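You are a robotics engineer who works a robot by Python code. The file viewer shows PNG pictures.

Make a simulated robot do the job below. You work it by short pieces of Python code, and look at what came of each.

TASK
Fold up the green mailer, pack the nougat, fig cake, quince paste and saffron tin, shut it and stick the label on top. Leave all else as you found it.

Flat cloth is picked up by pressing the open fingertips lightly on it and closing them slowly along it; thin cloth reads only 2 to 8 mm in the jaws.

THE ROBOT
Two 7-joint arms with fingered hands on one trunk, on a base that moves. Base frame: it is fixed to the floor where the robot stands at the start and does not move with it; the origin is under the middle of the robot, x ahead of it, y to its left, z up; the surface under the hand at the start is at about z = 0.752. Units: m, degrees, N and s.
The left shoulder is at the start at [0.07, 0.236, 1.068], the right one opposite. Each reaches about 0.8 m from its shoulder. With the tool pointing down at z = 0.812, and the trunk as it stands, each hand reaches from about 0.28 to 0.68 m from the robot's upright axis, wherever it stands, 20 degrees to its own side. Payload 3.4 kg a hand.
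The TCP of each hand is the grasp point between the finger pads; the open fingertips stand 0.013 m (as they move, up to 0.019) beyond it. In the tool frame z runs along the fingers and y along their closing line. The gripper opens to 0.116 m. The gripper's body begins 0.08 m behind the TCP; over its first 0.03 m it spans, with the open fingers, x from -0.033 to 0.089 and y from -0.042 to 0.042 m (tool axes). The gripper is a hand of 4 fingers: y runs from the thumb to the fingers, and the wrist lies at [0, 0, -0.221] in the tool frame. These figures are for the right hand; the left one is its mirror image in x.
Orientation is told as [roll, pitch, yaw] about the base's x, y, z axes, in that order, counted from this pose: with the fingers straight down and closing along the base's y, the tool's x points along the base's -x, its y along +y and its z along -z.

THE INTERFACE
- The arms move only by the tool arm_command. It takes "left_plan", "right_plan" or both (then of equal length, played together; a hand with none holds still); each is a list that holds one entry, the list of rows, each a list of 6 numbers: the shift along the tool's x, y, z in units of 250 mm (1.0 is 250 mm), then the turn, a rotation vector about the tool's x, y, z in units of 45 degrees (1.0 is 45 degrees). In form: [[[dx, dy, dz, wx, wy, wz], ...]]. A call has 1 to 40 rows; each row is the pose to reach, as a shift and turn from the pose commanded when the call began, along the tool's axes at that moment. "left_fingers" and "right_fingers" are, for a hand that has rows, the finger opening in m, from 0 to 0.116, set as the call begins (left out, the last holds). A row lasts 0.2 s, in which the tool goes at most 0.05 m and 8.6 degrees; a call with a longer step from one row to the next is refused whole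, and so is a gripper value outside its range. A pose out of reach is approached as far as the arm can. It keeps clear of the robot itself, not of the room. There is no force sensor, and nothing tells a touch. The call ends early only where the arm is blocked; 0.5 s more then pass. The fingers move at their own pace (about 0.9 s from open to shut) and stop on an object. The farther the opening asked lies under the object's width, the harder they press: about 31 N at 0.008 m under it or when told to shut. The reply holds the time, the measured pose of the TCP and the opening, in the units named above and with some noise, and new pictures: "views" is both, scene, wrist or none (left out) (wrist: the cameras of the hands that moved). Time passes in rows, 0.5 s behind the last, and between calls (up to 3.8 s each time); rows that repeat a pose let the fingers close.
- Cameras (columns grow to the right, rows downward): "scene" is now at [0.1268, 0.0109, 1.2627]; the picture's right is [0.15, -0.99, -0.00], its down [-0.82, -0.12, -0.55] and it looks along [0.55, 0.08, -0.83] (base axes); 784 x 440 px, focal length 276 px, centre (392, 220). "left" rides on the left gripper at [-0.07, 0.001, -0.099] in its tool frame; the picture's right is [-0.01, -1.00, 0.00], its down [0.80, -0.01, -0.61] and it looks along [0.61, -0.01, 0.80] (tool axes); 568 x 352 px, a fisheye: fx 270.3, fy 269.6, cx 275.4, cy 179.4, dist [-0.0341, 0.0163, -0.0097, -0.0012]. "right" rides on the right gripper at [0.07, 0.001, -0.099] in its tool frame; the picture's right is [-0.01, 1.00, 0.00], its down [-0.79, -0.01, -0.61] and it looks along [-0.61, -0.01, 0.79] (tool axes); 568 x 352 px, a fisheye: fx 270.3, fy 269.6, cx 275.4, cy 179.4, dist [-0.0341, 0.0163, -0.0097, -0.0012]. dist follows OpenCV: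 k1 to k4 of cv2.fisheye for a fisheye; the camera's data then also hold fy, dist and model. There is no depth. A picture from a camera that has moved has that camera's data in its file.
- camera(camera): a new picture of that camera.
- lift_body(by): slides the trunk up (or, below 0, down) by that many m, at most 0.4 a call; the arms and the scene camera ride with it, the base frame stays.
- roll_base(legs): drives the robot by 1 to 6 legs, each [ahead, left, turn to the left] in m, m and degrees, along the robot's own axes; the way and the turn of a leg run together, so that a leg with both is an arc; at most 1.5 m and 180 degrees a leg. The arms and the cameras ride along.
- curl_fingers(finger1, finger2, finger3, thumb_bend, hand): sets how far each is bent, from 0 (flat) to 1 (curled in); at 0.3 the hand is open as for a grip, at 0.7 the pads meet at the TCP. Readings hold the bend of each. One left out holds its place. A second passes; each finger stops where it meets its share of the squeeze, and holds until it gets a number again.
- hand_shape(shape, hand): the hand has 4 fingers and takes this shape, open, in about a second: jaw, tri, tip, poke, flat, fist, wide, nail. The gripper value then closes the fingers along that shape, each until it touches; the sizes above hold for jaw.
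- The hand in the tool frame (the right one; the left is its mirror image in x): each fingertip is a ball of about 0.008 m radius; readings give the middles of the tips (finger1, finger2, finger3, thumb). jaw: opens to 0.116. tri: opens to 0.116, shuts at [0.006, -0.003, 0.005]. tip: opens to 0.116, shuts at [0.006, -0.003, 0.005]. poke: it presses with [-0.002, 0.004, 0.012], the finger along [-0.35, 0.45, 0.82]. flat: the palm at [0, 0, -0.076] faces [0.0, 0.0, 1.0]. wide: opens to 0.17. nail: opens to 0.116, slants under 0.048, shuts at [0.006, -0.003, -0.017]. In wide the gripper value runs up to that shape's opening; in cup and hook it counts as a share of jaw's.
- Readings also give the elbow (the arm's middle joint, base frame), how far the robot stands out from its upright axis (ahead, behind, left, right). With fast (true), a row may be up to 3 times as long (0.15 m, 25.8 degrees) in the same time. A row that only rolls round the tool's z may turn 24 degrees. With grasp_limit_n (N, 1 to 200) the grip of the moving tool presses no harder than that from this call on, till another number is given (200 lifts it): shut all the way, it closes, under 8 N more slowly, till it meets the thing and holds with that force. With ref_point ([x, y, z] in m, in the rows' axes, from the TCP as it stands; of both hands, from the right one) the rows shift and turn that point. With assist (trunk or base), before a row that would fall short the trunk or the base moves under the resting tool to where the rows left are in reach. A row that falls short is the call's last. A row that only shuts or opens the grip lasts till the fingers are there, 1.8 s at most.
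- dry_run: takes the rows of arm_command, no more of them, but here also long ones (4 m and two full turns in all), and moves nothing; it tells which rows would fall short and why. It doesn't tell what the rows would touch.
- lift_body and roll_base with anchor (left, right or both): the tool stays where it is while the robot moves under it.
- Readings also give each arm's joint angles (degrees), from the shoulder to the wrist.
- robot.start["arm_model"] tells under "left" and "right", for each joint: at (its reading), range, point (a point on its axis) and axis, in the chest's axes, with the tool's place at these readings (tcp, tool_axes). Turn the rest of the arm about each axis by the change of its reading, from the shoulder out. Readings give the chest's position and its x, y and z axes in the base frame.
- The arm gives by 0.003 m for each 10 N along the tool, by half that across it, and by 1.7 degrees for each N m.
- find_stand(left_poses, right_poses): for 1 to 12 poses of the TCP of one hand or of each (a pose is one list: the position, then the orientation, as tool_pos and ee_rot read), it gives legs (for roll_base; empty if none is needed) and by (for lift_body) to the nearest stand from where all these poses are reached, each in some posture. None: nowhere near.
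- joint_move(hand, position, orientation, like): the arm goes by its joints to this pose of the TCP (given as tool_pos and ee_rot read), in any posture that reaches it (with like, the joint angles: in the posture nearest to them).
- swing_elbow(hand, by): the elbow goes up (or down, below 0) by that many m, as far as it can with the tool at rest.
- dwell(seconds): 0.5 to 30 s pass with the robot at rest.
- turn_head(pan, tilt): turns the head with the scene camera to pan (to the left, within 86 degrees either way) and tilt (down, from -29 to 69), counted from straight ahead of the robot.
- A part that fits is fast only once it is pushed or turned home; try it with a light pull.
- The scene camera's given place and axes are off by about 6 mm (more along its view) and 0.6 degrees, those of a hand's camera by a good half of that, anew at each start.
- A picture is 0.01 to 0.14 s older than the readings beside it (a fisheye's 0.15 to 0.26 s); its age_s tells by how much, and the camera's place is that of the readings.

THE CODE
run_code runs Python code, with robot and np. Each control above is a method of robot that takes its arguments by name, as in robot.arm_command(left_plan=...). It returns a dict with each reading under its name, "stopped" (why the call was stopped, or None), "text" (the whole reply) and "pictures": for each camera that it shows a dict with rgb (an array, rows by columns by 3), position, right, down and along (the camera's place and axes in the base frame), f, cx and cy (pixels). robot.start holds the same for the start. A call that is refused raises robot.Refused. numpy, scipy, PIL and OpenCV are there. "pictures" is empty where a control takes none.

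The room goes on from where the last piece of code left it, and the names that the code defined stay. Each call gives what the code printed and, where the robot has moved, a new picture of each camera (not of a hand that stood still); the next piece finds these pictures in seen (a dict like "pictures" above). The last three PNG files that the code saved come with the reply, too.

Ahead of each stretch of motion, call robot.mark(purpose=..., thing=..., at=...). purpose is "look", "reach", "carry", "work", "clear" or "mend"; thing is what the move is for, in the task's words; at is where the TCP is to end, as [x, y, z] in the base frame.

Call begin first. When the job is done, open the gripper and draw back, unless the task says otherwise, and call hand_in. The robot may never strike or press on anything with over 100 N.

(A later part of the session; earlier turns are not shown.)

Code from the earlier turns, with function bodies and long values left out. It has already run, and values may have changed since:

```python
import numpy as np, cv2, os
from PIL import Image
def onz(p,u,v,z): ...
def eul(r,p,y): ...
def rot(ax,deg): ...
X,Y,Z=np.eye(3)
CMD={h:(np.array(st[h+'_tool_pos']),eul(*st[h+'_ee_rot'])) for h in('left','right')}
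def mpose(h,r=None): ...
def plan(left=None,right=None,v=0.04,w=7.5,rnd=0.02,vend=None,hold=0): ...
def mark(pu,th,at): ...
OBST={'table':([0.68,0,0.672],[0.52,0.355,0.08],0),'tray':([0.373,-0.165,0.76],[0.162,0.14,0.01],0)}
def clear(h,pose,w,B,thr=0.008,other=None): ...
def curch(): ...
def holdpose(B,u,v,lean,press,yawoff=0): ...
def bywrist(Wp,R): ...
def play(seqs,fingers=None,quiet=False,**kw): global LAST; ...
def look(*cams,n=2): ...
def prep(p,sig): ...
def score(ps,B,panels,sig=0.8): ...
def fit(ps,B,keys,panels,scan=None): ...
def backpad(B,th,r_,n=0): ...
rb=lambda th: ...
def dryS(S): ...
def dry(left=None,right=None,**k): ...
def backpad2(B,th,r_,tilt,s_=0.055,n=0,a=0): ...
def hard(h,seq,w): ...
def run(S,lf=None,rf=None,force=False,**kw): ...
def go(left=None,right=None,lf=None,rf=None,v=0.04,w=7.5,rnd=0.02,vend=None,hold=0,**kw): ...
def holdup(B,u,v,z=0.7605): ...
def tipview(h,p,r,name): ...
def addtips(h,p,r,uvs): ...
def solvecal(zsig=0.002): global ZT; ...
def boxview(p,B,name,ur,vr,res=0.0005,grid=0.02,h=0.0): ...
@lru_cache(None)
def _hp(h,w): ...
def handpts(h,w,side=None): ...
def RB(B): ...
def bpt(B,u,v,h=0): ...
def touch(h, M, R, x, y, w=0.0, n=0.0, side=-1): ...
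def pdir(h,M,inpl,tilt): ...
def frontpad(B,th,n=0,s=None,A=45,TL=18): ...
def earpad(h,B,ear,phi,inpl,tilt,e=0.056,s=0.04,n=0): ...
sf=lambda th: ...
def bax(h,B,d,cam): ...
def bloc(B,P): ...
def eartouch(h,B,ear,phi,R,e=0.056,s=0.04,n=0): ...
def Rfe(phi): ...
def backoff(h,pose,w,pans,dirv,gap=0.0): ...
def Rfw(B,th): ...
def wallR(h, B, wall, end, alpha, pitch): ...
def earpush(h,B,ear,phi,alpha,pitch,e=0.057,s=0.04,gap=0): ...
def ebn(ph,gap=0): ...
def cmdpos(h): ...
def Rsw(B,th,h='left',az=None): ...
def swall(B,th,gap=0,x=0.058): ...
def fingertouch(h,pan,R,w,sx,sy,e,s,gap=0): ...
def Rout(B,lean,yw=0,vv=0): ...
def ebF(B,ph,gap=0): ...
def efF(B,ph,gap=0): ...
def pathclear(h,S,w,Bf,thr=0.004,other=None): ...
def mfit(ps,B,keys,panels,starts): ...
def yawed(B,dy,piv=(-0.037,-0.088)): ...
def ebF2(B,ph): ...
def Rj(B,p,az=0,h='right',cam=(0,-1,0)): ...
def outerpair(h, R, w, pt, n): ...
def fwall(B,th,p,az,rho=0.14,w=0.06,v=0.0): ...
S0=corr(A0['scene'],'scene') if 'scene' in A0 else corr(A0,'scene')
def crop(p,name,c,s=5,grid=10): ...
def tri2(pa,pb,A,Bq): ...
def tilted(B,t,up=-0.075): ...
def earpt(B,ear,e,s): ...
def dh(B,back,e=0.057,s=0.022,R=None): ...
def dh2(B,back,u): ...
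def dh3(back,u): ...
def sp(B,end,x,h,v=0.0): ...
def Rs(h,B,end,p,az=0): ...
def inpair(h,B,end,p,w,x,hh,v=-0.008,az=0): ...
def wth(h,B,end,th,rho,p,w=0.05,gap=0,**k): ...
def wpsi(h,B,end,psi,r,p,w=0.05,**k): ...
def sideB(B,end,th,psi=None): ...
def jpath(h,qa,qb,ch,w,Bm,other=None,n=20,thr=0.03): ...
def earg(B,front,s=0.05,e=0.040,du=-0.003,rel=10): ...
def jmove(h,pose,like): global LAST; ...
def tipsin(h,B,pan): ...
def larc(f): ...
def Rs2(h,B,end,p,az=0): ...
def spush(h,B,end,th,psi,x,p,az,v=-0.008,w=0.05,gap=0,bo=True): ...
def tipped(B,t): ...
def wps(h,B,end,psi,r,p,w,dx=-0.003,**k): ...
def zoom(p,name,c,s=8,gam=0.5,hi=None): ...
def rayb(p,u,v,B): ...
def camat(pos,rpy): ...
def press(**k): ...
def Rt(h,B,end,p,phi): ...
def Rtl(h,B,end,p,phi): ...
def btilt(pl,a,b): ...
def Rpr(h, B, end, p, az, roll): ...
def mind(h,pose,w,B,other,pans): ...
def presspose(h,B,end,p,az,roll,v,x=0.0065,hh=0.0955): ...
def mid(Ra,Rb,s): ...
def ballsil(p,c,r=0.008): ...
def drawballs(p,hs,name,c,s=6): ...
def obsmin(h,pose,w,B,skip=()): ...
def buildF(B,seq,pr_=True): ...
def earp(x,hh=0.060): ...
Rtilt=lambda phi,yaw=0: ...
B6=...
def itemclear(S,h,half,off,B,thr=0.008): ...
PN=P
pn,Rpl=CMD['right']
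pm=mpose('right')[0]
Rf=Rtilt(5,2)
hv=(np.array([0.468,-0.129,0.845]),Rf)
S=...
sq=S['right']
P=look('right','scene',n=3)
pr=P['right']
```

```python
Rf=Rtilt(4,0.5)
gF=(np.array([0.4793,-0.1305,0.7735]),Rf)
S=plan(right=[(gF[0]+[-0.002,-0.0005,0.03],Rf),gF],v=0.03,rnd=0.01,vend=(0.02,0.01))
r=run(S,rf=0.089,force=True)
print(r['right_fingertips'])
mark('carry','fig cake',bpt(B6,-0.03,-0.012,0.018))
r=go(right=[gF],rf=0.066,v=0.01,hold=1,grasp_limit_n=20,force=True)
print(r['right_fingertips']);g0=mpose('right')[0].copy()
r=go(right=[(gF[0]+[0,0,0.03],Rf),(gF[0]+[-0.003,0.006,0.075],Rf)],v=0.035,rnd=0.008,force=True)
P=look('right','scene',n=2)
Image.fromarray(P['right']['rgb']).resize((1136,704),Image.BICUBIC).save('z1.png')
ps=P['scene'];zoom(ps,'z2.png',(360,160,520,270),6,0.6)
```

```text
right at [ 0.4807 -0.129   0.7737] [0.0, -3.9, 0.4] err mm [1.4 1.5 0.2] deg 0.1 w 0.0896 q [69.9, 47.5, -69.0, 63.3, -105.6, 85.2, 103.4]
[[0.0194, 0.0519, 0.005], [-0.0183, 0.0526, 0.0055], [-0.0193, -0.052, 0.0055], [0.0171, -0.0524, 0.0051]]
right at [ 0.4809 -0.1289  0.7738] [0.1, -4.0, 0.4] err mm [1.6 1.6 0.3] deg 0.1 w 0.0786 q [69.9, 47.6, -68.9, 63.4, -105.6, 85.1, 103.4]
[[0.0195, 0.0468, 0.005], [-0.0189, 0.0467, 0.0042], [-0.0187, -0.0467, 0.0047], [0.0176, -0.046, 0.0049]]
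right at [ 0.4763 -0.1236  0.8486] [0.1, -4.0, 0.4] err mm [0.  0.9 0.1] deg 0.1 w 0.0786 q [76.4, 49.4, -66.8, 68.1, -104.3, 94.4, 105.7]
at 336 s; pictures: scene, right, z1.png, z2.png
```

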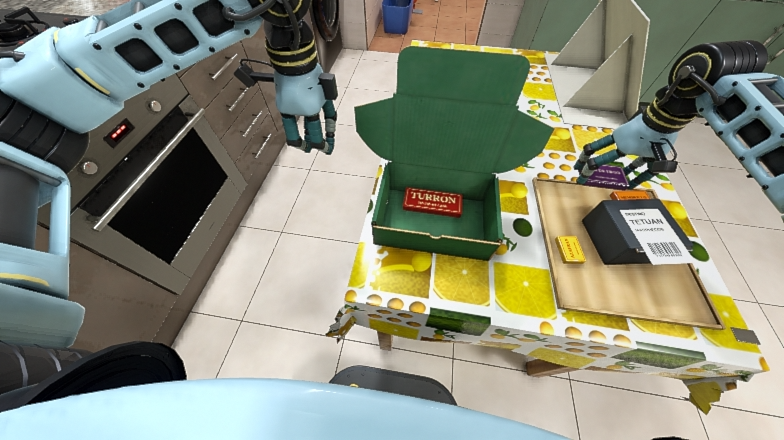

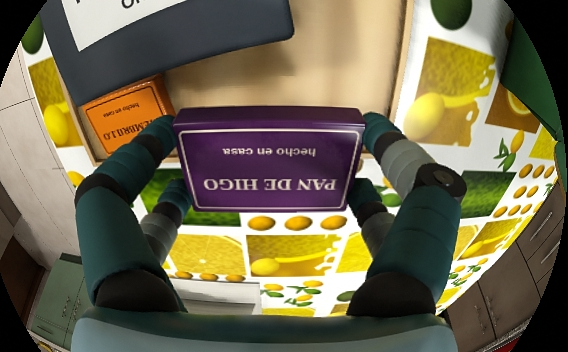

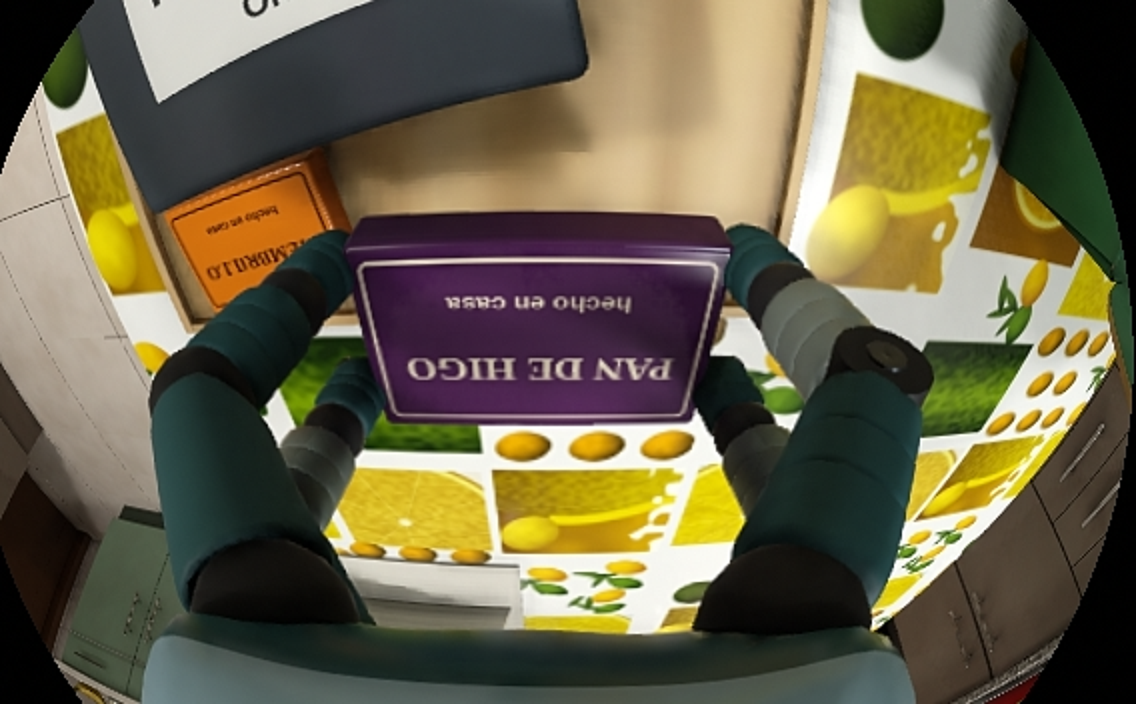

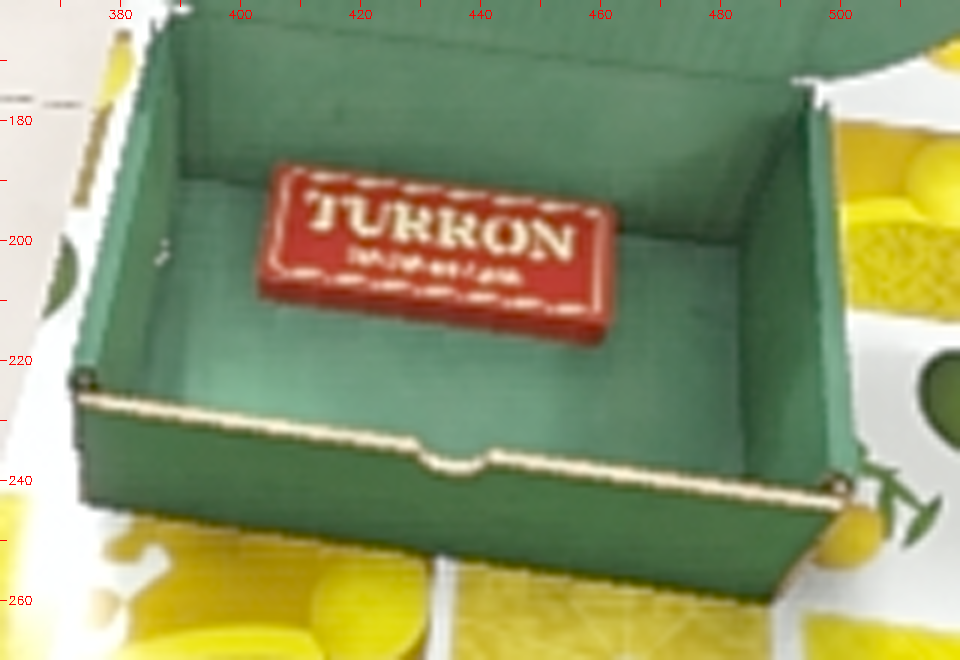

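```python
print([np.round(bloc(B6,onz(ps,u,v,z_)),4) for u,v,z_ in[(403,209,0.755),(460,217,0.755),(406,187,0.776),(462.5,194,0.776)]])
del OBST['fig']
Rpl=Rtilt(4,B6['yaw']+90)
pl_=bpt(B6,-0.024,-0.0135,0.0185)
S=plan(right=[(np.array([0.44,-0.09,0.878]),Rf),(np.array([0.375,0.02,0.885]),Rpl),(bpt(B6,-0.008,-0.012,0.122),Rpl),(bpt(B6,-0.024,-0.0135,0.07),Rpl),(pl_,Rpl)],v=0.04,rnd=0.02,vend=(0.012,0.008))
print(itemclear(S,'right',np.array([0.027,0.041,0.010]),np.array([0.0016,0,0.007]),B6,0.012))
print([(i,clear('right',q,0.08,B6,0.012)) for i,q in enumerate(S['right']) if clear('right',q,0.08,B6,0.012)])
```

```text
[array([-0.0696,  0.0247,  0.0015]), array([0.0595, 0.0235, 0.0015]), array([-0.0699,  0.0729,  0.0225]), array([0.0598, 0.0733, 0.0225])]
[]
[(14, ['base:tip 11']), (15, ['table:tip 5', 'base:tip 4'])]
at 336 s; pictures: none, as the robot has not moved
```

```python
r=run(S,force=True)
P=look('right',n=2);PF=P
Image.fromarray(P['right']['rgb']).resize((1136,704),Image.BICUBIC).save('z1.png')
```

```text
right at [0.3521 0.236  0.7732] [0.1, -3.8, 0.3] err mm [1.9 0.9 1.2] deg 0.3 w 0.0784 q [70.0, 18.1, -80.1, 93.1, -112.8, 92.9, 162.5]
at 341 s; pictures: scene, right, z1.png
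```

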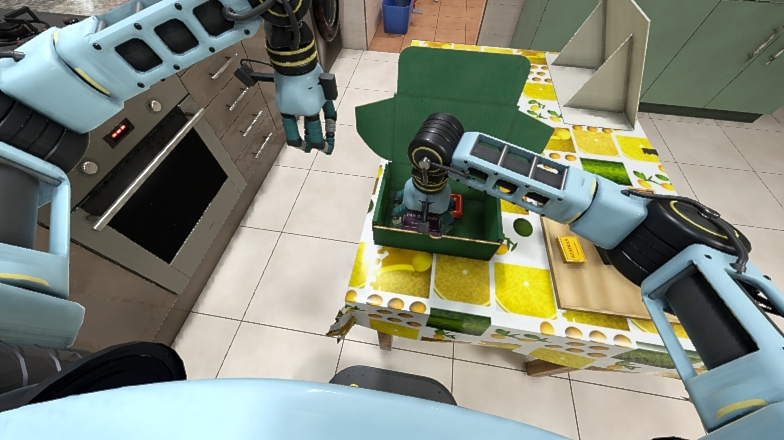

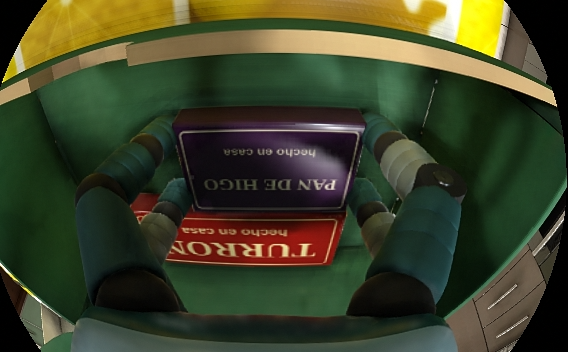

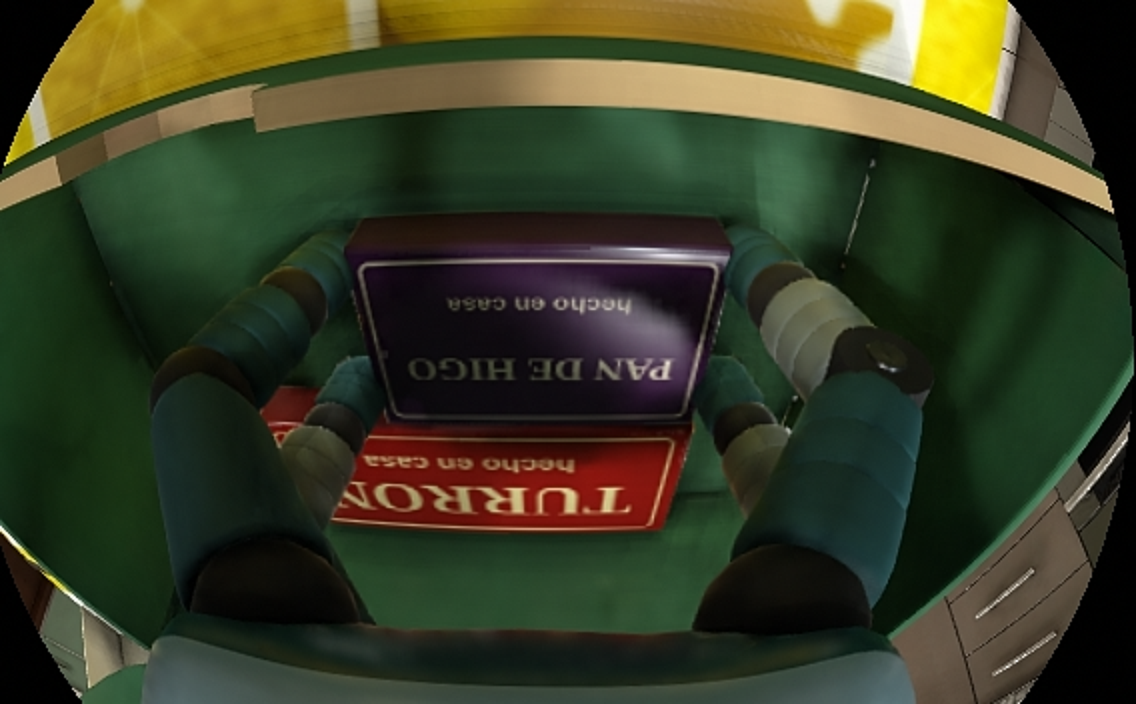

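```python
pn,Rpl=CMD['right']
mark('clear','fig cake',pn+[0,0,0.09])
r=go(right=[(pn+[0,0,0.0005],Rpl)],rf=0.092,v=0.01,force=True,quiet=True)
Rq=Rtilt(6,9.5)
hv=(np.array([0.478,-0.236,0.85]),Rq)
S=plan(right=[(bpt(B6,-0.024,-0.0135,0.075),Rpl),(bpt(B6,-0.01,-0.013,0.125),Rpl),(np.array([0.375,0.0,0.89]),mid(Rpl,Rq,0.5)),(np.array([0.45,-0.20,0.89]),Rq),hv],v=0.045,rnd=0.02)
print([(i,clear('right',q,0.092,B6,0.012)) for i,q in enumerate(S['right']) if clear('right',q,0.092,B6,0.012)])
mark('reach','quince paste',[0.484,-0.235,0.774])
r=run(S,force=True)
P=look('right','scene',n=3);PH=P
zoom(P['right'],'z1.png',(170,50,390,190),5,0.7)
```

```text
[(14, ['disp:tip 11'])]
right at [ 0.4788 -0.2371  0.8513] [0.2, -6.0, 9.6] err mm [ 0.8 -1.1  1.3] deg 0.2 w 0.093 q [77.7, 51.9, -64.5, 49.8, -104.5, 91.0, 76.2]
at 345 s; pictures: scene, right, z1.png
```

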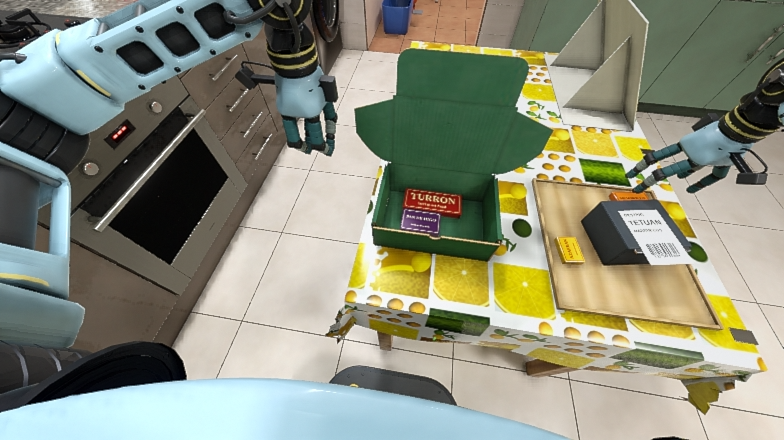

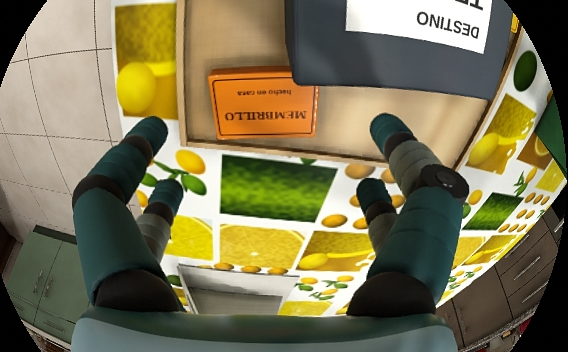

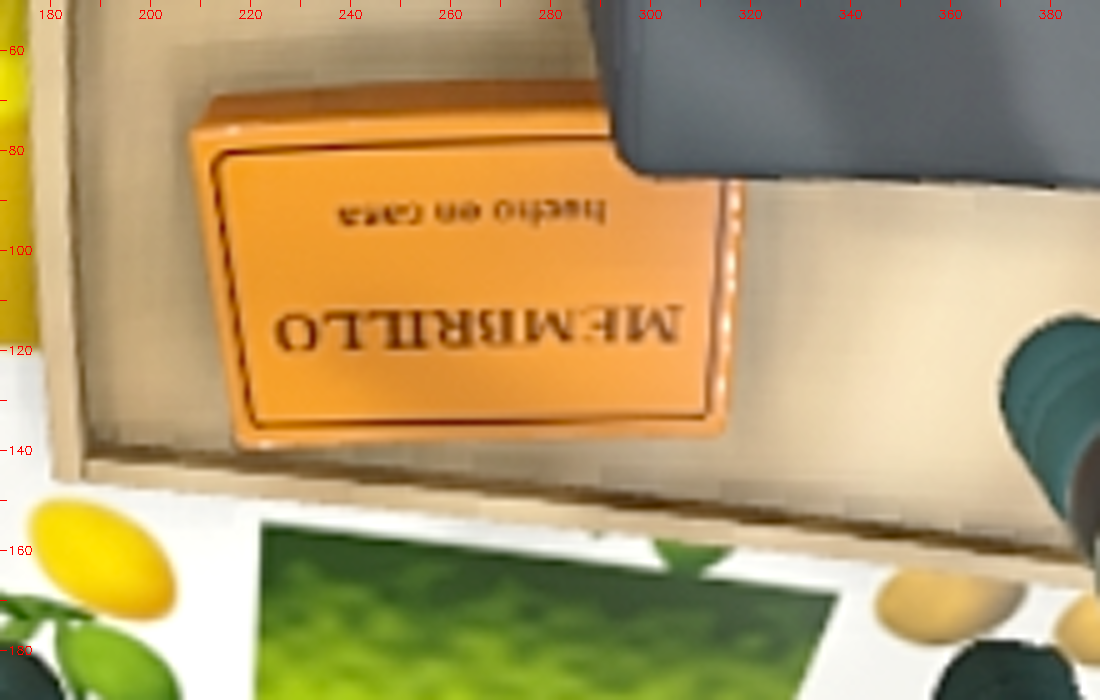

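```python
pr=P['right']
Q=np.array([onz(pr,*uv,0.779) for uv in[(208,76),(217,140),(314.5,137),(318.5,87)]]);print(np.round(Q,4))
print([np.round(onz(pr,*uv,z_),4) for uv,z_ in[((212,69),0.76),((185,100),0.77),((292,84),0.836),((260,150),0.77)]])
e1_=Q[2]-Q[1];e2_=Q[1]-Q[0];print(np.linalg.norm(e1_),np.linalg.norm(e2_),np.degrees(np.arctan2(e1_[1],e1_[0]))-90,np.degrees(np.arctan2(e2_[1],e2_[0])))
cQ=Q[0]+e2_/2+e1_/2;print(cQ)
Rq=Rtilt(4,11)
gQ=(np.array([cQ[0]+0.002,cQ[1],0.7745]),Rq)
print(clear('right',gQ,0.084,B6,0.012));dry(right=[gQ])
```

```text
[[ 0.4667 -0.278   0.779 ]
 [ 0.5179 -0.2695  0.779 ]
 [ 0.5041 -0.1979  0.779 ]
 [ 0.4641 -0.205   0.779 ]]
[array([ 0.4686, -0.279 ,  0.76  ]), array([ 0.491 , -0.2965,  0.77  ]), array([ 0.4424, -0.2306,  0.836 ]), array([ 0.5294, -0.2357,  0.77  ])]
0.07291472296577543 0.051904872440111396 10.85947743213184 9.378061763935484
[ 0.48540831 -0.23794607  0.779     ]
['table:tip 8', 'tray:tip -10', 'disp:prox 9', 'qui:tip 1']
4 rows: every row is in reach
at 345 s; pictures: scene
```

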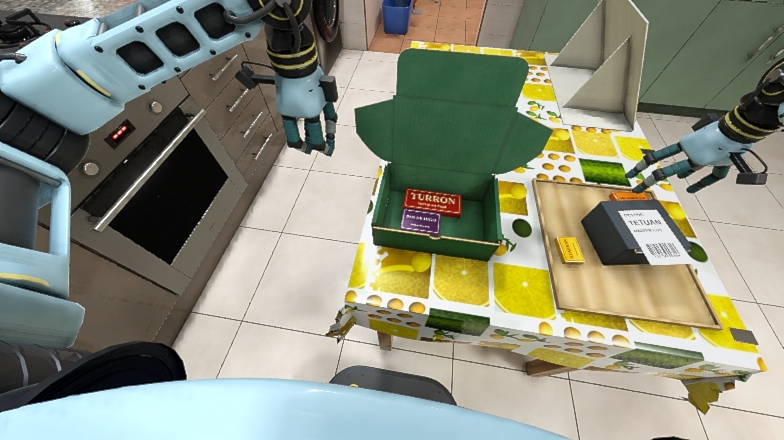

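```python
Rq=Rtilt(4,10.3)
gQ=(np.array([0.4865,-0.2365,0.7755]),Rq)
S=plan(right=[(gQ[0]+[-0.001,0,0.03],Rq),gQ],v=0.03,rnd=0.01,vend=(0.02,0.01))
r=run(S,rf=0.082,force=True)
print(r['right_fingertips'])
mark('carry','quince paste',bpt(B6,0.02,0.043,0.04))
r=go(right=[gQ],rf=0.058,v=0.01,hold=1,grasp_limit_n=20,force=True)
print(r['right_fingertips']);g0=mpose('right')[0].copy()
r=go(right=[(gQ[0]+[0,0,0.03],Rq),(gQ[0]+[-0.002,0.006,0.085],Rq)],v=0.035,rnd=0.008,force=True)
P=look('right','scene',n=2)
Image.fromarray(P['right']['rgb']).resize((1136,704),Image.BICUBIC).save('z1.png')
```

```text
right at [ 0.4865 -0.2349  0.7767] [0.1, -3.9, 10.3] err mm [0.  1.6 1.2] deg 0.1 w 0.0809 q [73.1, 44.5, -66.2, 37.3, -105.2, 83.5, 70.6]
[[0.0188, 0.0492, 0.0053], [-0.0188, 0.0485, 0.0051], [-0.0192, -0.0487, 0.0049], [0.0175, -0.0495, 0.0045]]
right at [ 0.4864 -0.2349  0.7767] [0.1, -3.9, 10.3] err mm [-0.1  1.6  1.2] deg 0.1 w 0.0694 q [73.1, 44.5, -66.2, 37.3, -105.1, 83.5, 70.6]
[[0.0182, 0.0445, 0.0055], [-0.0185, 0.0434, 0.0049], [-0.0189, -0.0433, 0.0061], [0.0179, -0.0421, 0.0041]]
right at [ 0.4859 -0.2293  0.8601] [0.1, -3.9, 10.3] err mm [ 1.4  1.2 -0.4] deg 0.1 w 0.0694 q [81.2, 47.2, -65.9, 43.3, -105.9, 93.5, 73.8]
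at 350 s; pictures: scene, right, z1.png
```

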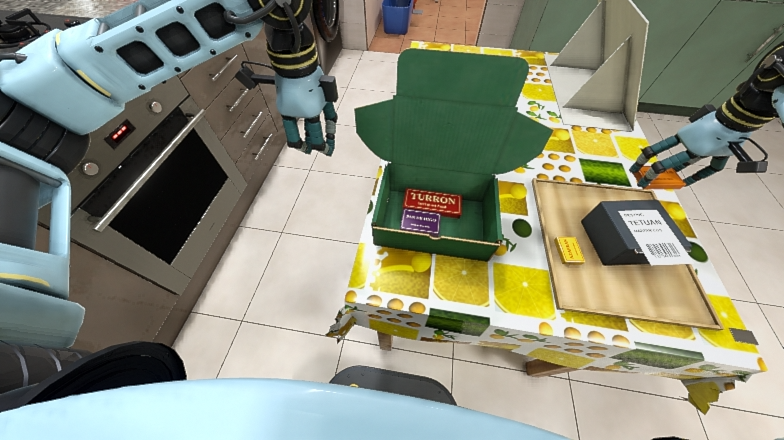

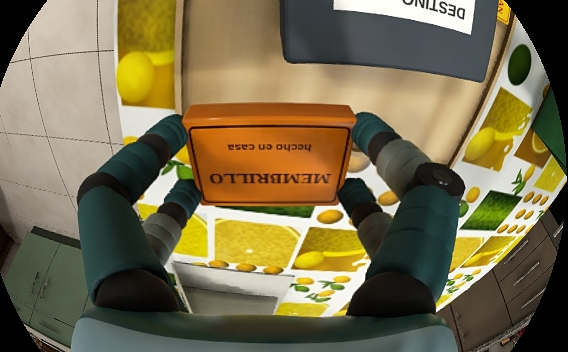

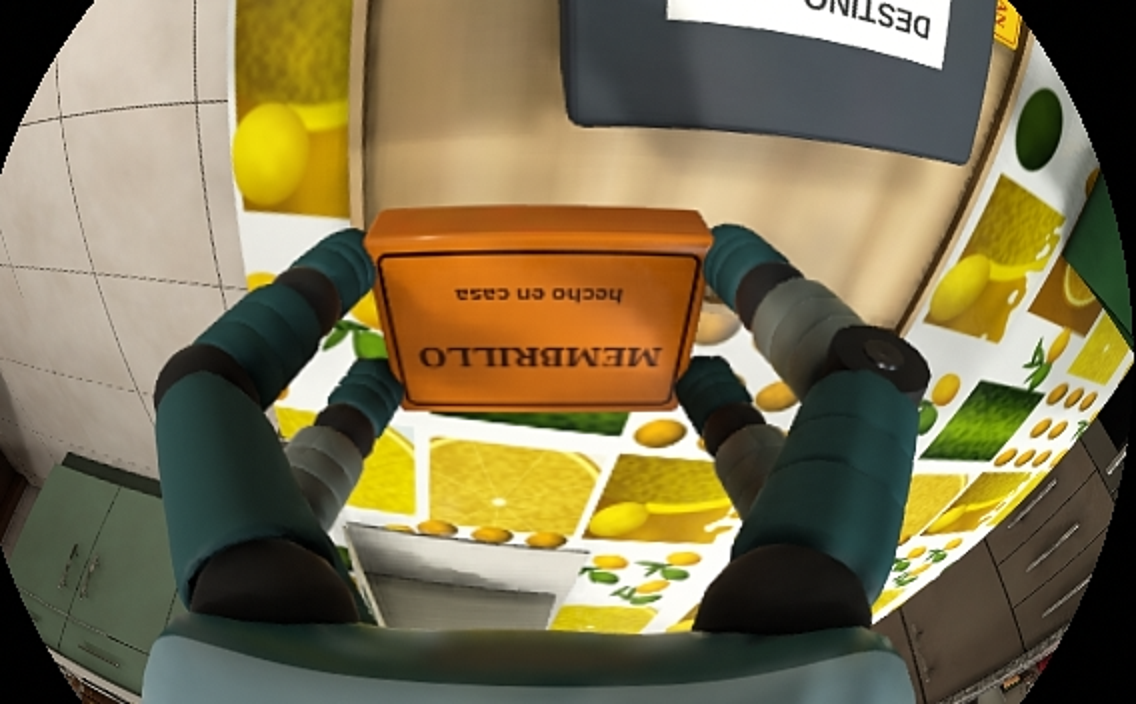

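```python
del OBST['qui']
Rpl=Rtilt(4,B6['yaw']+90)
pl_=bpt(B6,0.018,0.045,0.0405)
S=plan(right=[(np.array([0.455,-0.15,0.888]),Rq),(np.array([0.38,0.0,0.892]),mid(Rq,Rpl,0.6)),(bpt(B6,0.03,0.022,0.128),Rpl),(bpt(B6,0.018,0.043,0.08),Rpl),(pl_,Rpl)],v=0.04,rnd=0.02,vend=(0.012,0.008))
print(itemclear(S,'right',np.array([0.026,0.037,0.011]),np.array([0.001,0,0.009]),B6,0.010))
print([(i,clear('right',q,0.072,B6,0.010)) for i,q in enumerate(S['right']) if clear('right',q,0.072,B6,0.010)])
r=run(S,force=True)
P=look('right',n=2)
Image.fromarray(P['right']['rgb']).resize((1136,704),Image.BICUBIC).save('z1.png')
```

```text
[(14, 'back', 9), (15, 'back', 8), (16, 'back', 7)]
[(14, ['back:tip 9']), (15, ['back:tip 8']), (16, ['back:tip 7', 'lid:knob 10'])]
right at [0.4102 0.1951 0.7936] [-0.1, -4.0, 0.0] err mm [ 1.4  1.9 -0.4] deg 0.2 w 0.0694 q [72.9, 20.3, -76.6, 84.0, -110.5, 93.3, 151.1]
at 355 s; pictures: scene, right, z1.png
```

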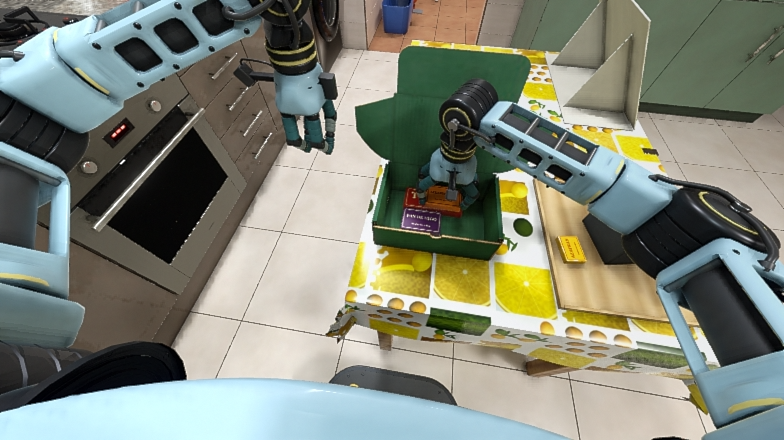

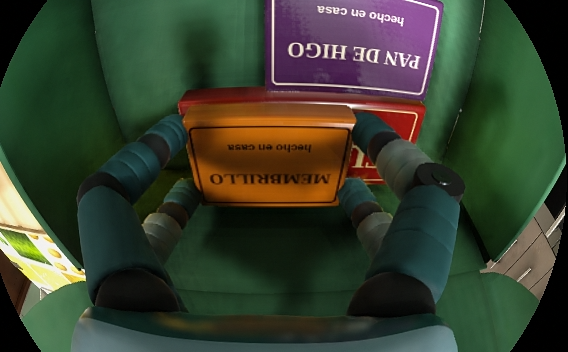

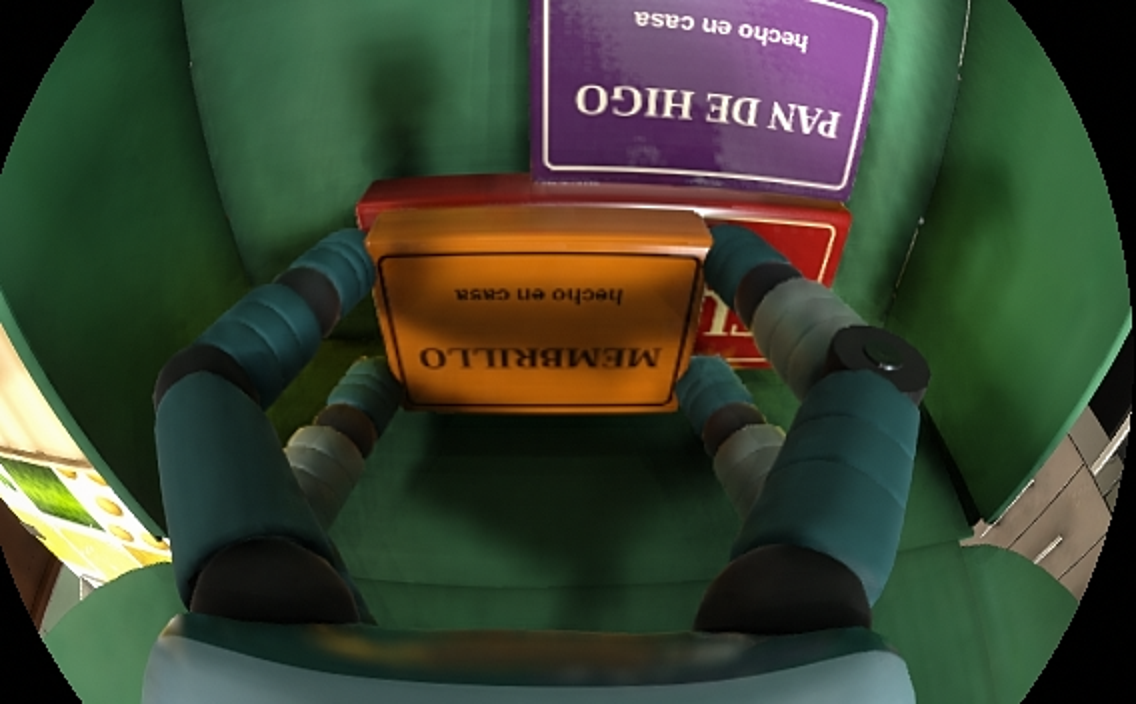

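```python
pn,Rpl=CMD['right']
r=go(right=[(pn-[0,0,0.002],Rpl)],v=0.01,force=True)
mark('clear','quince paste',pn+[0,0,0.08])
r=go(right=[(pn-[0,0,0.001],Rpl)],rf=0.084,v=0.01,force=True,quiet=True)
Rs_=rot(Z,8.5)@rot(X,-3)@eul(0,0,0);print(np.round(Rs_,2))
hv=(np.array([0.332,-0.063,0.835]),Rs_)
S=plan(right=[(bpt(B6,0.018,0.036,0.085),Rpl),(bpt(B6,0.035,0.015,0.127),Rpl),(np.array([0.34,-0.02,0.885]),Rs_),hv],v=0.045,rnd=0.02)
print([(i,clear('right',q,0.084 if i<3 else 0.05,B6,0.012)) for i,q in enumerate(S['right']) if clear('right',q,0.084 if i<3 else 0.05,B6,0.012)])
mark('reach','saffron tin',[0.334,-0.068,0.771])
sq=S['right']
run({'right':sq[:3]},force=True,quiet=True)
r=run({'right':sq[3:]},rf=0.048,force=True)
P=look('right','scene',n=3);PH=P
Image.fromarray(P['right']['rgb']).resize((1136,704),Image.BICUBIC).save('z1.png')
```

```text
right at [0.4093 0.1942 0.7917] [-0.2, -4.0, 0.0] err mm [ 0.5  1.  -0.3] deg 0.3 w 0.0694 q [72.8, 20.2, -76.7, 83.8, -110.6, 93.1, 151.1]
[[-0.99 -0.15  0.01]
 [-0.15  0.99 -0.05]
 [ 0.   -0.05 -1.  ]]
[(0, ['back:tip 11'])]
right at [ 0.3336 -0.0631  0.8336] [-3.0, 0.0, 8.4] err mm [ 1.6 -0.1 -1.4] deg 0.1 w 0.0476 q [67.2, 68.2, -66.1, 112.6, -99.3, 97.1, 124.0]
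at 360 s; pictures: scene, right, z1.png
```

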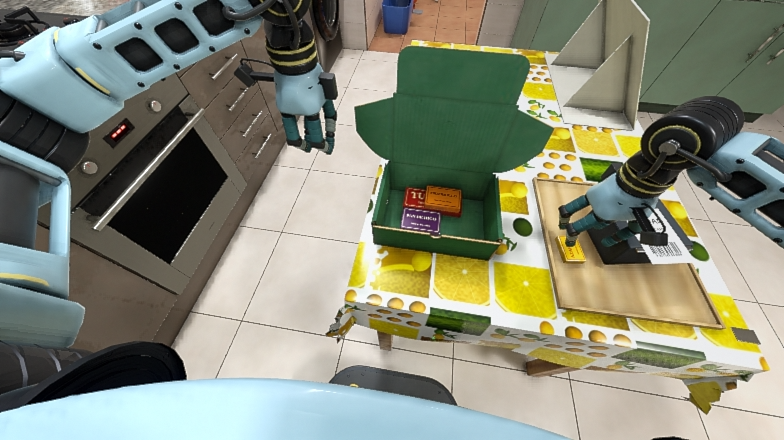

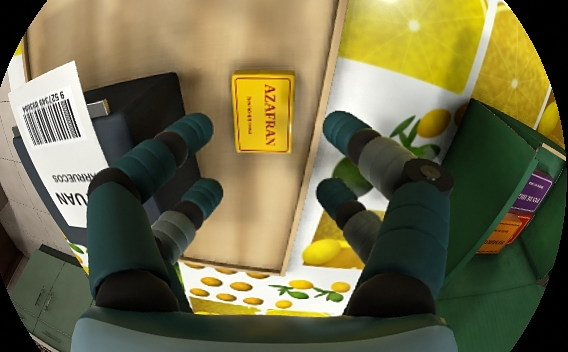

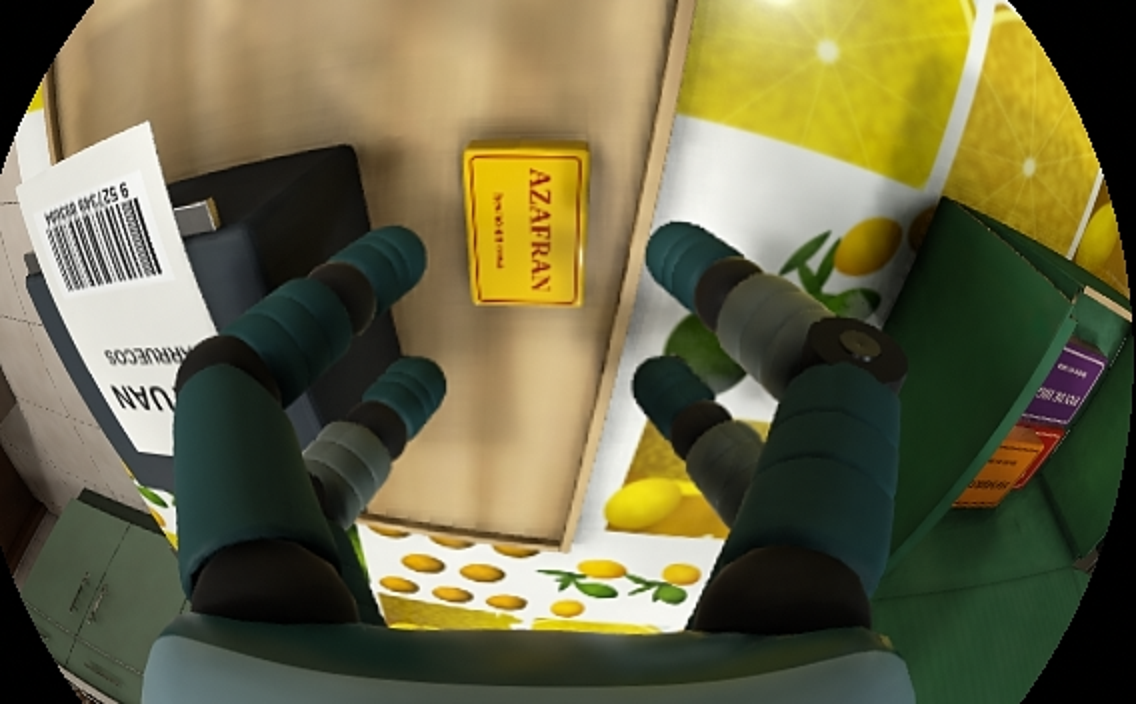

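```python
pr=P['right'];PS_=P
zoom(pr,'z1.png',(150,55,350,185),5,0.7)
T_=np.array([onz(pr,*uv,0.772) for uv in[(231.5,75),(294.5,75),(290.5,152.5),(236,152)]]);print(np.round(T_,4),T_.mean(0))
for uv,z_ in[((323,90),0.766),((330,90),0.766),((312,150),0.766),((318,150),0.766),((319,110),0.757),((177,73),0.757),((198,170),0.757),((125,114),0.836),((74,61),0.834),((8,92),0.834),((70,226),0.834)]:
    print(uv,np.round(onz(pr,*uv,z_),4))
```

```text
[[ 0.3085 -0.0923  0.772 ]
 [ 0.3031 -0.0534  0.772 ]
 [ 0.3594 -0.0466  0.772 ]
 [ 0.3654 -0.0853  0.772 ]] [ 0.33411527 -0.06940644  0.772     ]
(323, 90) [ 0.3114 -0.033   0.766 ]
(330, 90) [ 0.3105 -0.0284  0.766 ]
(312, 150) [ 0.3581 -0.0308  0.766 ]
(318, 150) [ 0.3573 -0.0264  0.766 ]
(319, 110) [ 0.3296 -0.031   0.757 ]
(177, 73) [ 0.3144 -0.1353  0.757 ]
(198, 170) [ 0.398  -0.1193  0.757 ]
(125, 114) [ 0.3114 -0.131   0.836 ]
(74, 61) [ 0.2848 -0.1619  0.834 ]
(8, 92) [ 0.2986 -0.2355  0.834 ]
(70, 226) [ 0.4137 -0.2136  0.834 ]
at 360 s; pictures: z1.png
```

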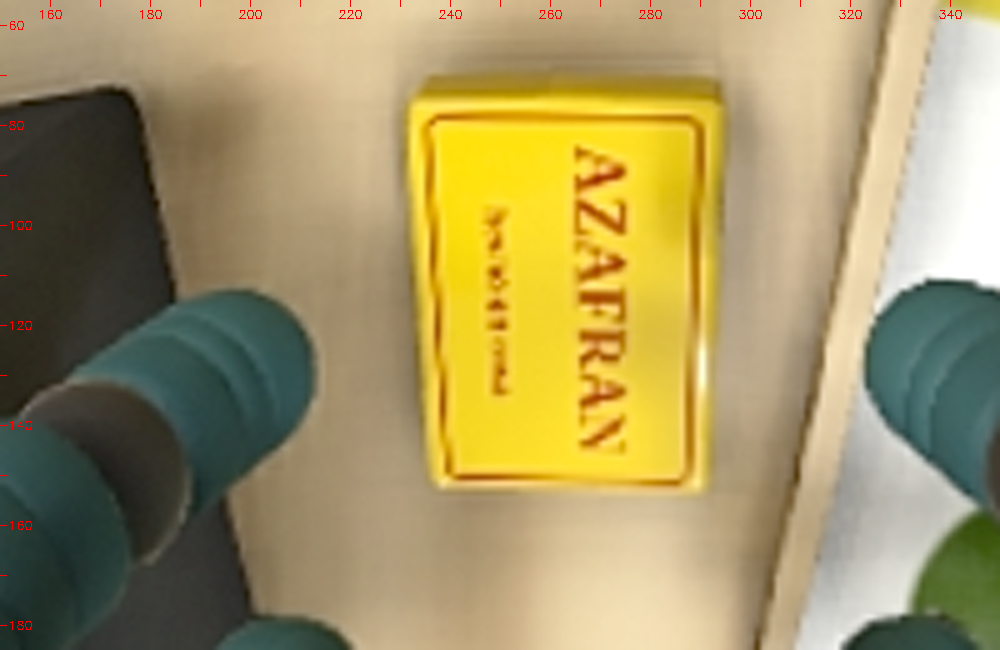

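```python
Rs_=rot(Z,7.5)@rot(X,-3)@eul(0,0,0)
gS=(np.array([0.3295,-0.0705,0.7725]),Rs_)
S=plan(right=[(gS[0]+[0,0.001,0.028],Rs_),gS],v=0.025,rnd=0.01,vend=(0.025,0.009))
r=run(S,rf=0.044,force=True)
print(r['right_fingertips'])
Pa=look('right',n=1)
mark('carry','saffron tin',bpt(B6,-0.024,-0.015,0.035))
r=go(right=[gS],rf=0.026,v=0.01,hold=1,grasp_limit_n=12,force=True)
print(r['right_fingertips']);g0=mpose('right')[0].copy()
r=go(right=[(gS[0]+[0,0.001,0.025],Rs_),(gS[0]+[0.001,0.015,0.075],Rs_)],v=0.035,rnd=0.008,force=True)
P=look('right','scene',n=2)
Image.fromarray(np.hstack([Pa['right']['rgb'],P['right']['rgb']])).save('z1.png')
```

```text
right at [ 0.3304 -0.0676  0.7761] [-2.4, -0.4, 7.9] err mm [0.9 2.9 3.6] deg 0.8 w 0.0437 q [61.3, 68.8, -70.4, 110.7, -104.3, 87.6, 123.2]
[[0.0196, 0.0305, 0.0053], [-0.0189, 0.0291, 0.0035], [-0.0187, -0.0302, 0.0057], [0.017, -0.0302, 0.0054]]
right at [ 0.3302 -0.0673  0.7767] [-2.6, -0.4, 7.7] err mm [0.7 3.2 4.2] deg 0.6 w 0.0353 q [61.3, 68.6, -70.4, 110.6, -104.4, 87.8, 123.4]
[[0.0197, 0.0279, 0.004], [-0.0184, 0.0272, 0.0039], [-0.0197, -0.0228, 0.0034], [0.0186, -0.0245, 0.004]]
right at [ 0.3296 -0.0539  0.8462] [-3.0, 0.0, 7.6] err mm [-0.9  1.6 -1.3] deg 0.1 w 0.0245 q [67.8, 67.4, -65.3, 113.6, -98.5, 98.7, 126.5]
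at 364 s; pictures: scene, right, z1.png
```

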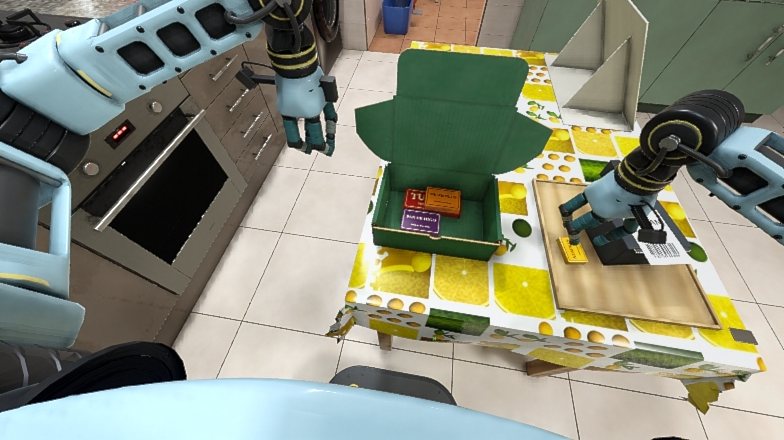

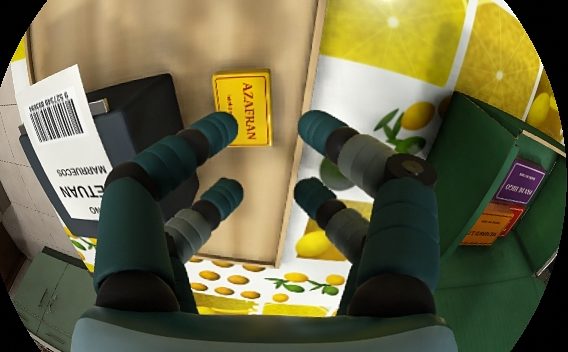

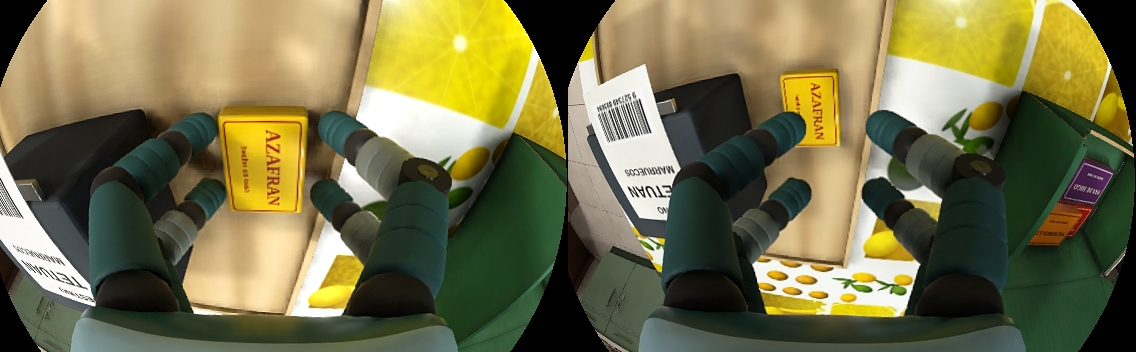

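```python
pr=P['right']
zoom(pr,'z1.png',(170,50,330,170),6,0.7)
zoom(Pa['right'],'z2.png',(170,80,390,240),5,0.7)
print('tin corners, rim'); 
_=tri2(PS_['right'],Pa['right'],[(231.5,75),(294.5,75),(290.5,152.5),(236,152)],[(218.5,116),(307,116),(302,211),(228,210)])
T_=np.array([onz(pr,*uv,0.771) for uv in[(212,74),(270,72),(272,146)]]);print(np.round(T_,4))
```

```text
tin corners, rim
[ 0.3081 -0.0913  0.7738] [0.0007 0.0007]
[ 0.3019 -0.0537  0.7765] [0. 0.]
[ 0.3581 -0.0459  0.7736] [0.0009 0.0009]
[ 0.3656 -0.0854  0.7717] [0. 0.]
[[ 0.3093 -0.101   0.771 ]
 [ 0.304  -0.0616  0.771 ]
 [ 0.361  -0.0535  0.771 ]]
at 364 s; pictures: z1.png, z2.png
```

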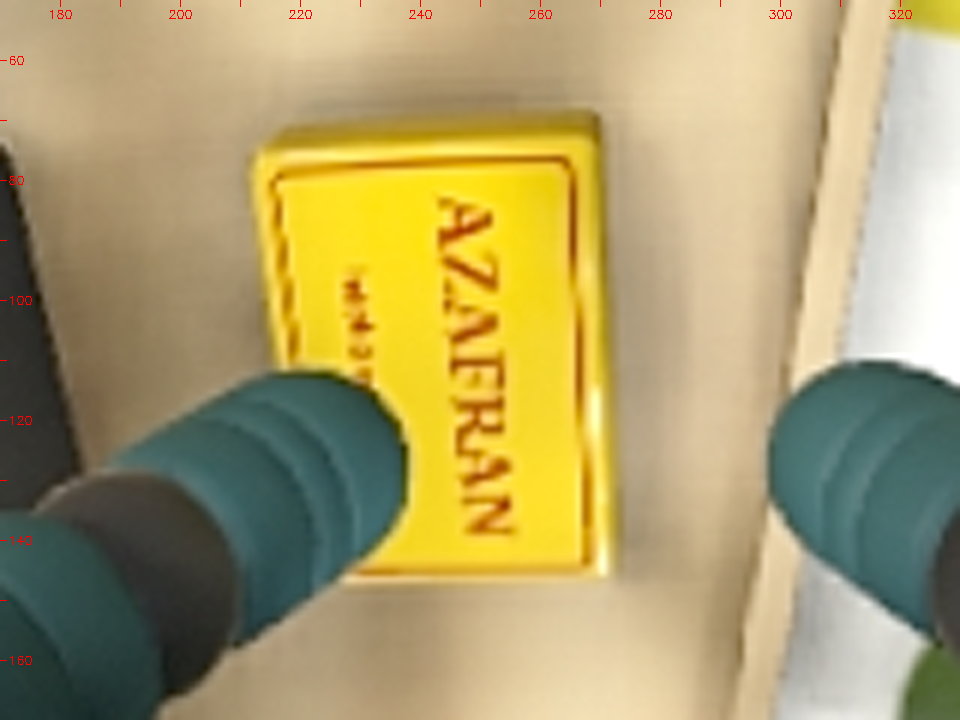

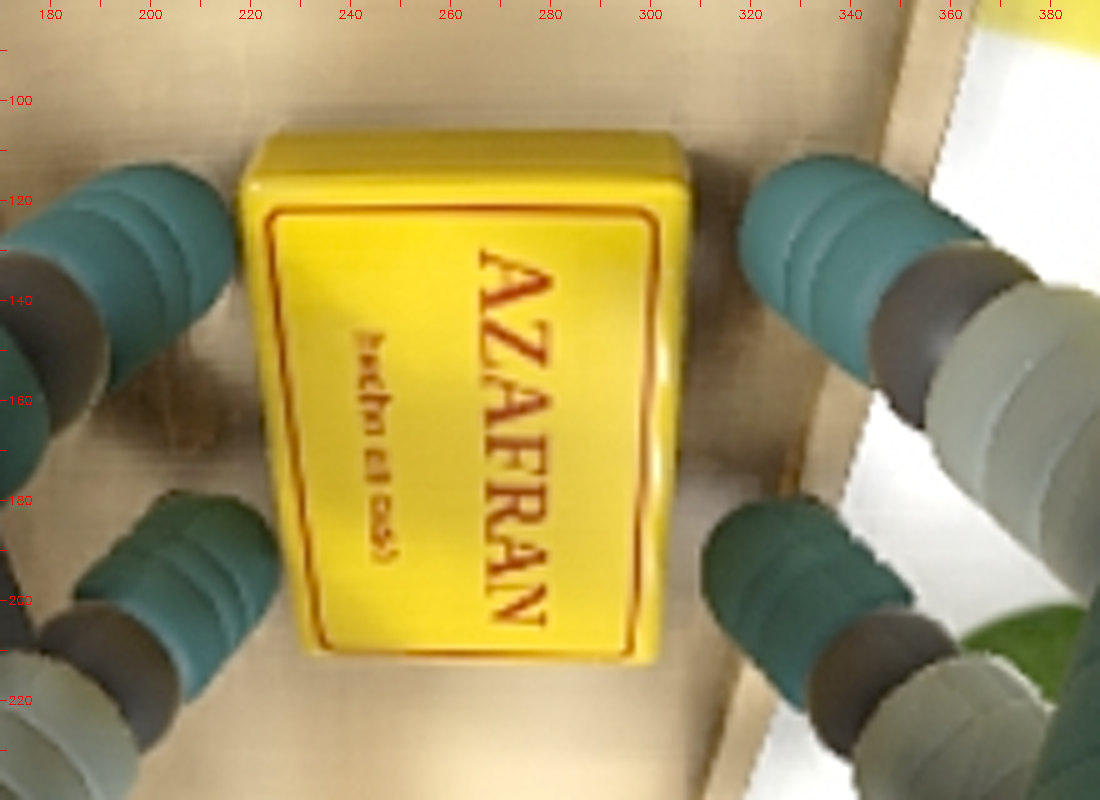

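```python
for uv,z_ in[((305,95),0.768),((293,160),0.768),((171,74),0.757),((184,130),0.757),((212,76),0.773),((270,73),0.773),((272,146),0.773),((228,146),0.773)]:
    print(uv,np.round(onz(pr,*uv,z_),4))
ps=P['scene'];zoom(ps,'z1.png',(535,220,615,285),10,0.8)
zoom(PS_['scene'],'z2.png',(535,220,615,285),10,0.8)
```

```text
(305, 95) [ 0.3179 -0.0356  0.768 ]
(293, 160) [ 0.3729 -0.0355  0.768 ]
(171, 74) [ 0.3148 -0.1379  0.757 ]
(184, 130) [ 0.3633 -0.1281  0.757 ]
(212, 76) [ 0.3102 -0.1004  0.773 ]
(270, 73) [ 0.3041 -0.0615  0.773 ]
(272, 146) [ 0.3598 -0.0535  0.773 ]
(228, 146) [ 0.3645 -0.0868  0.773 ]
at 364 s; pictures: z1.png, z2.png
```

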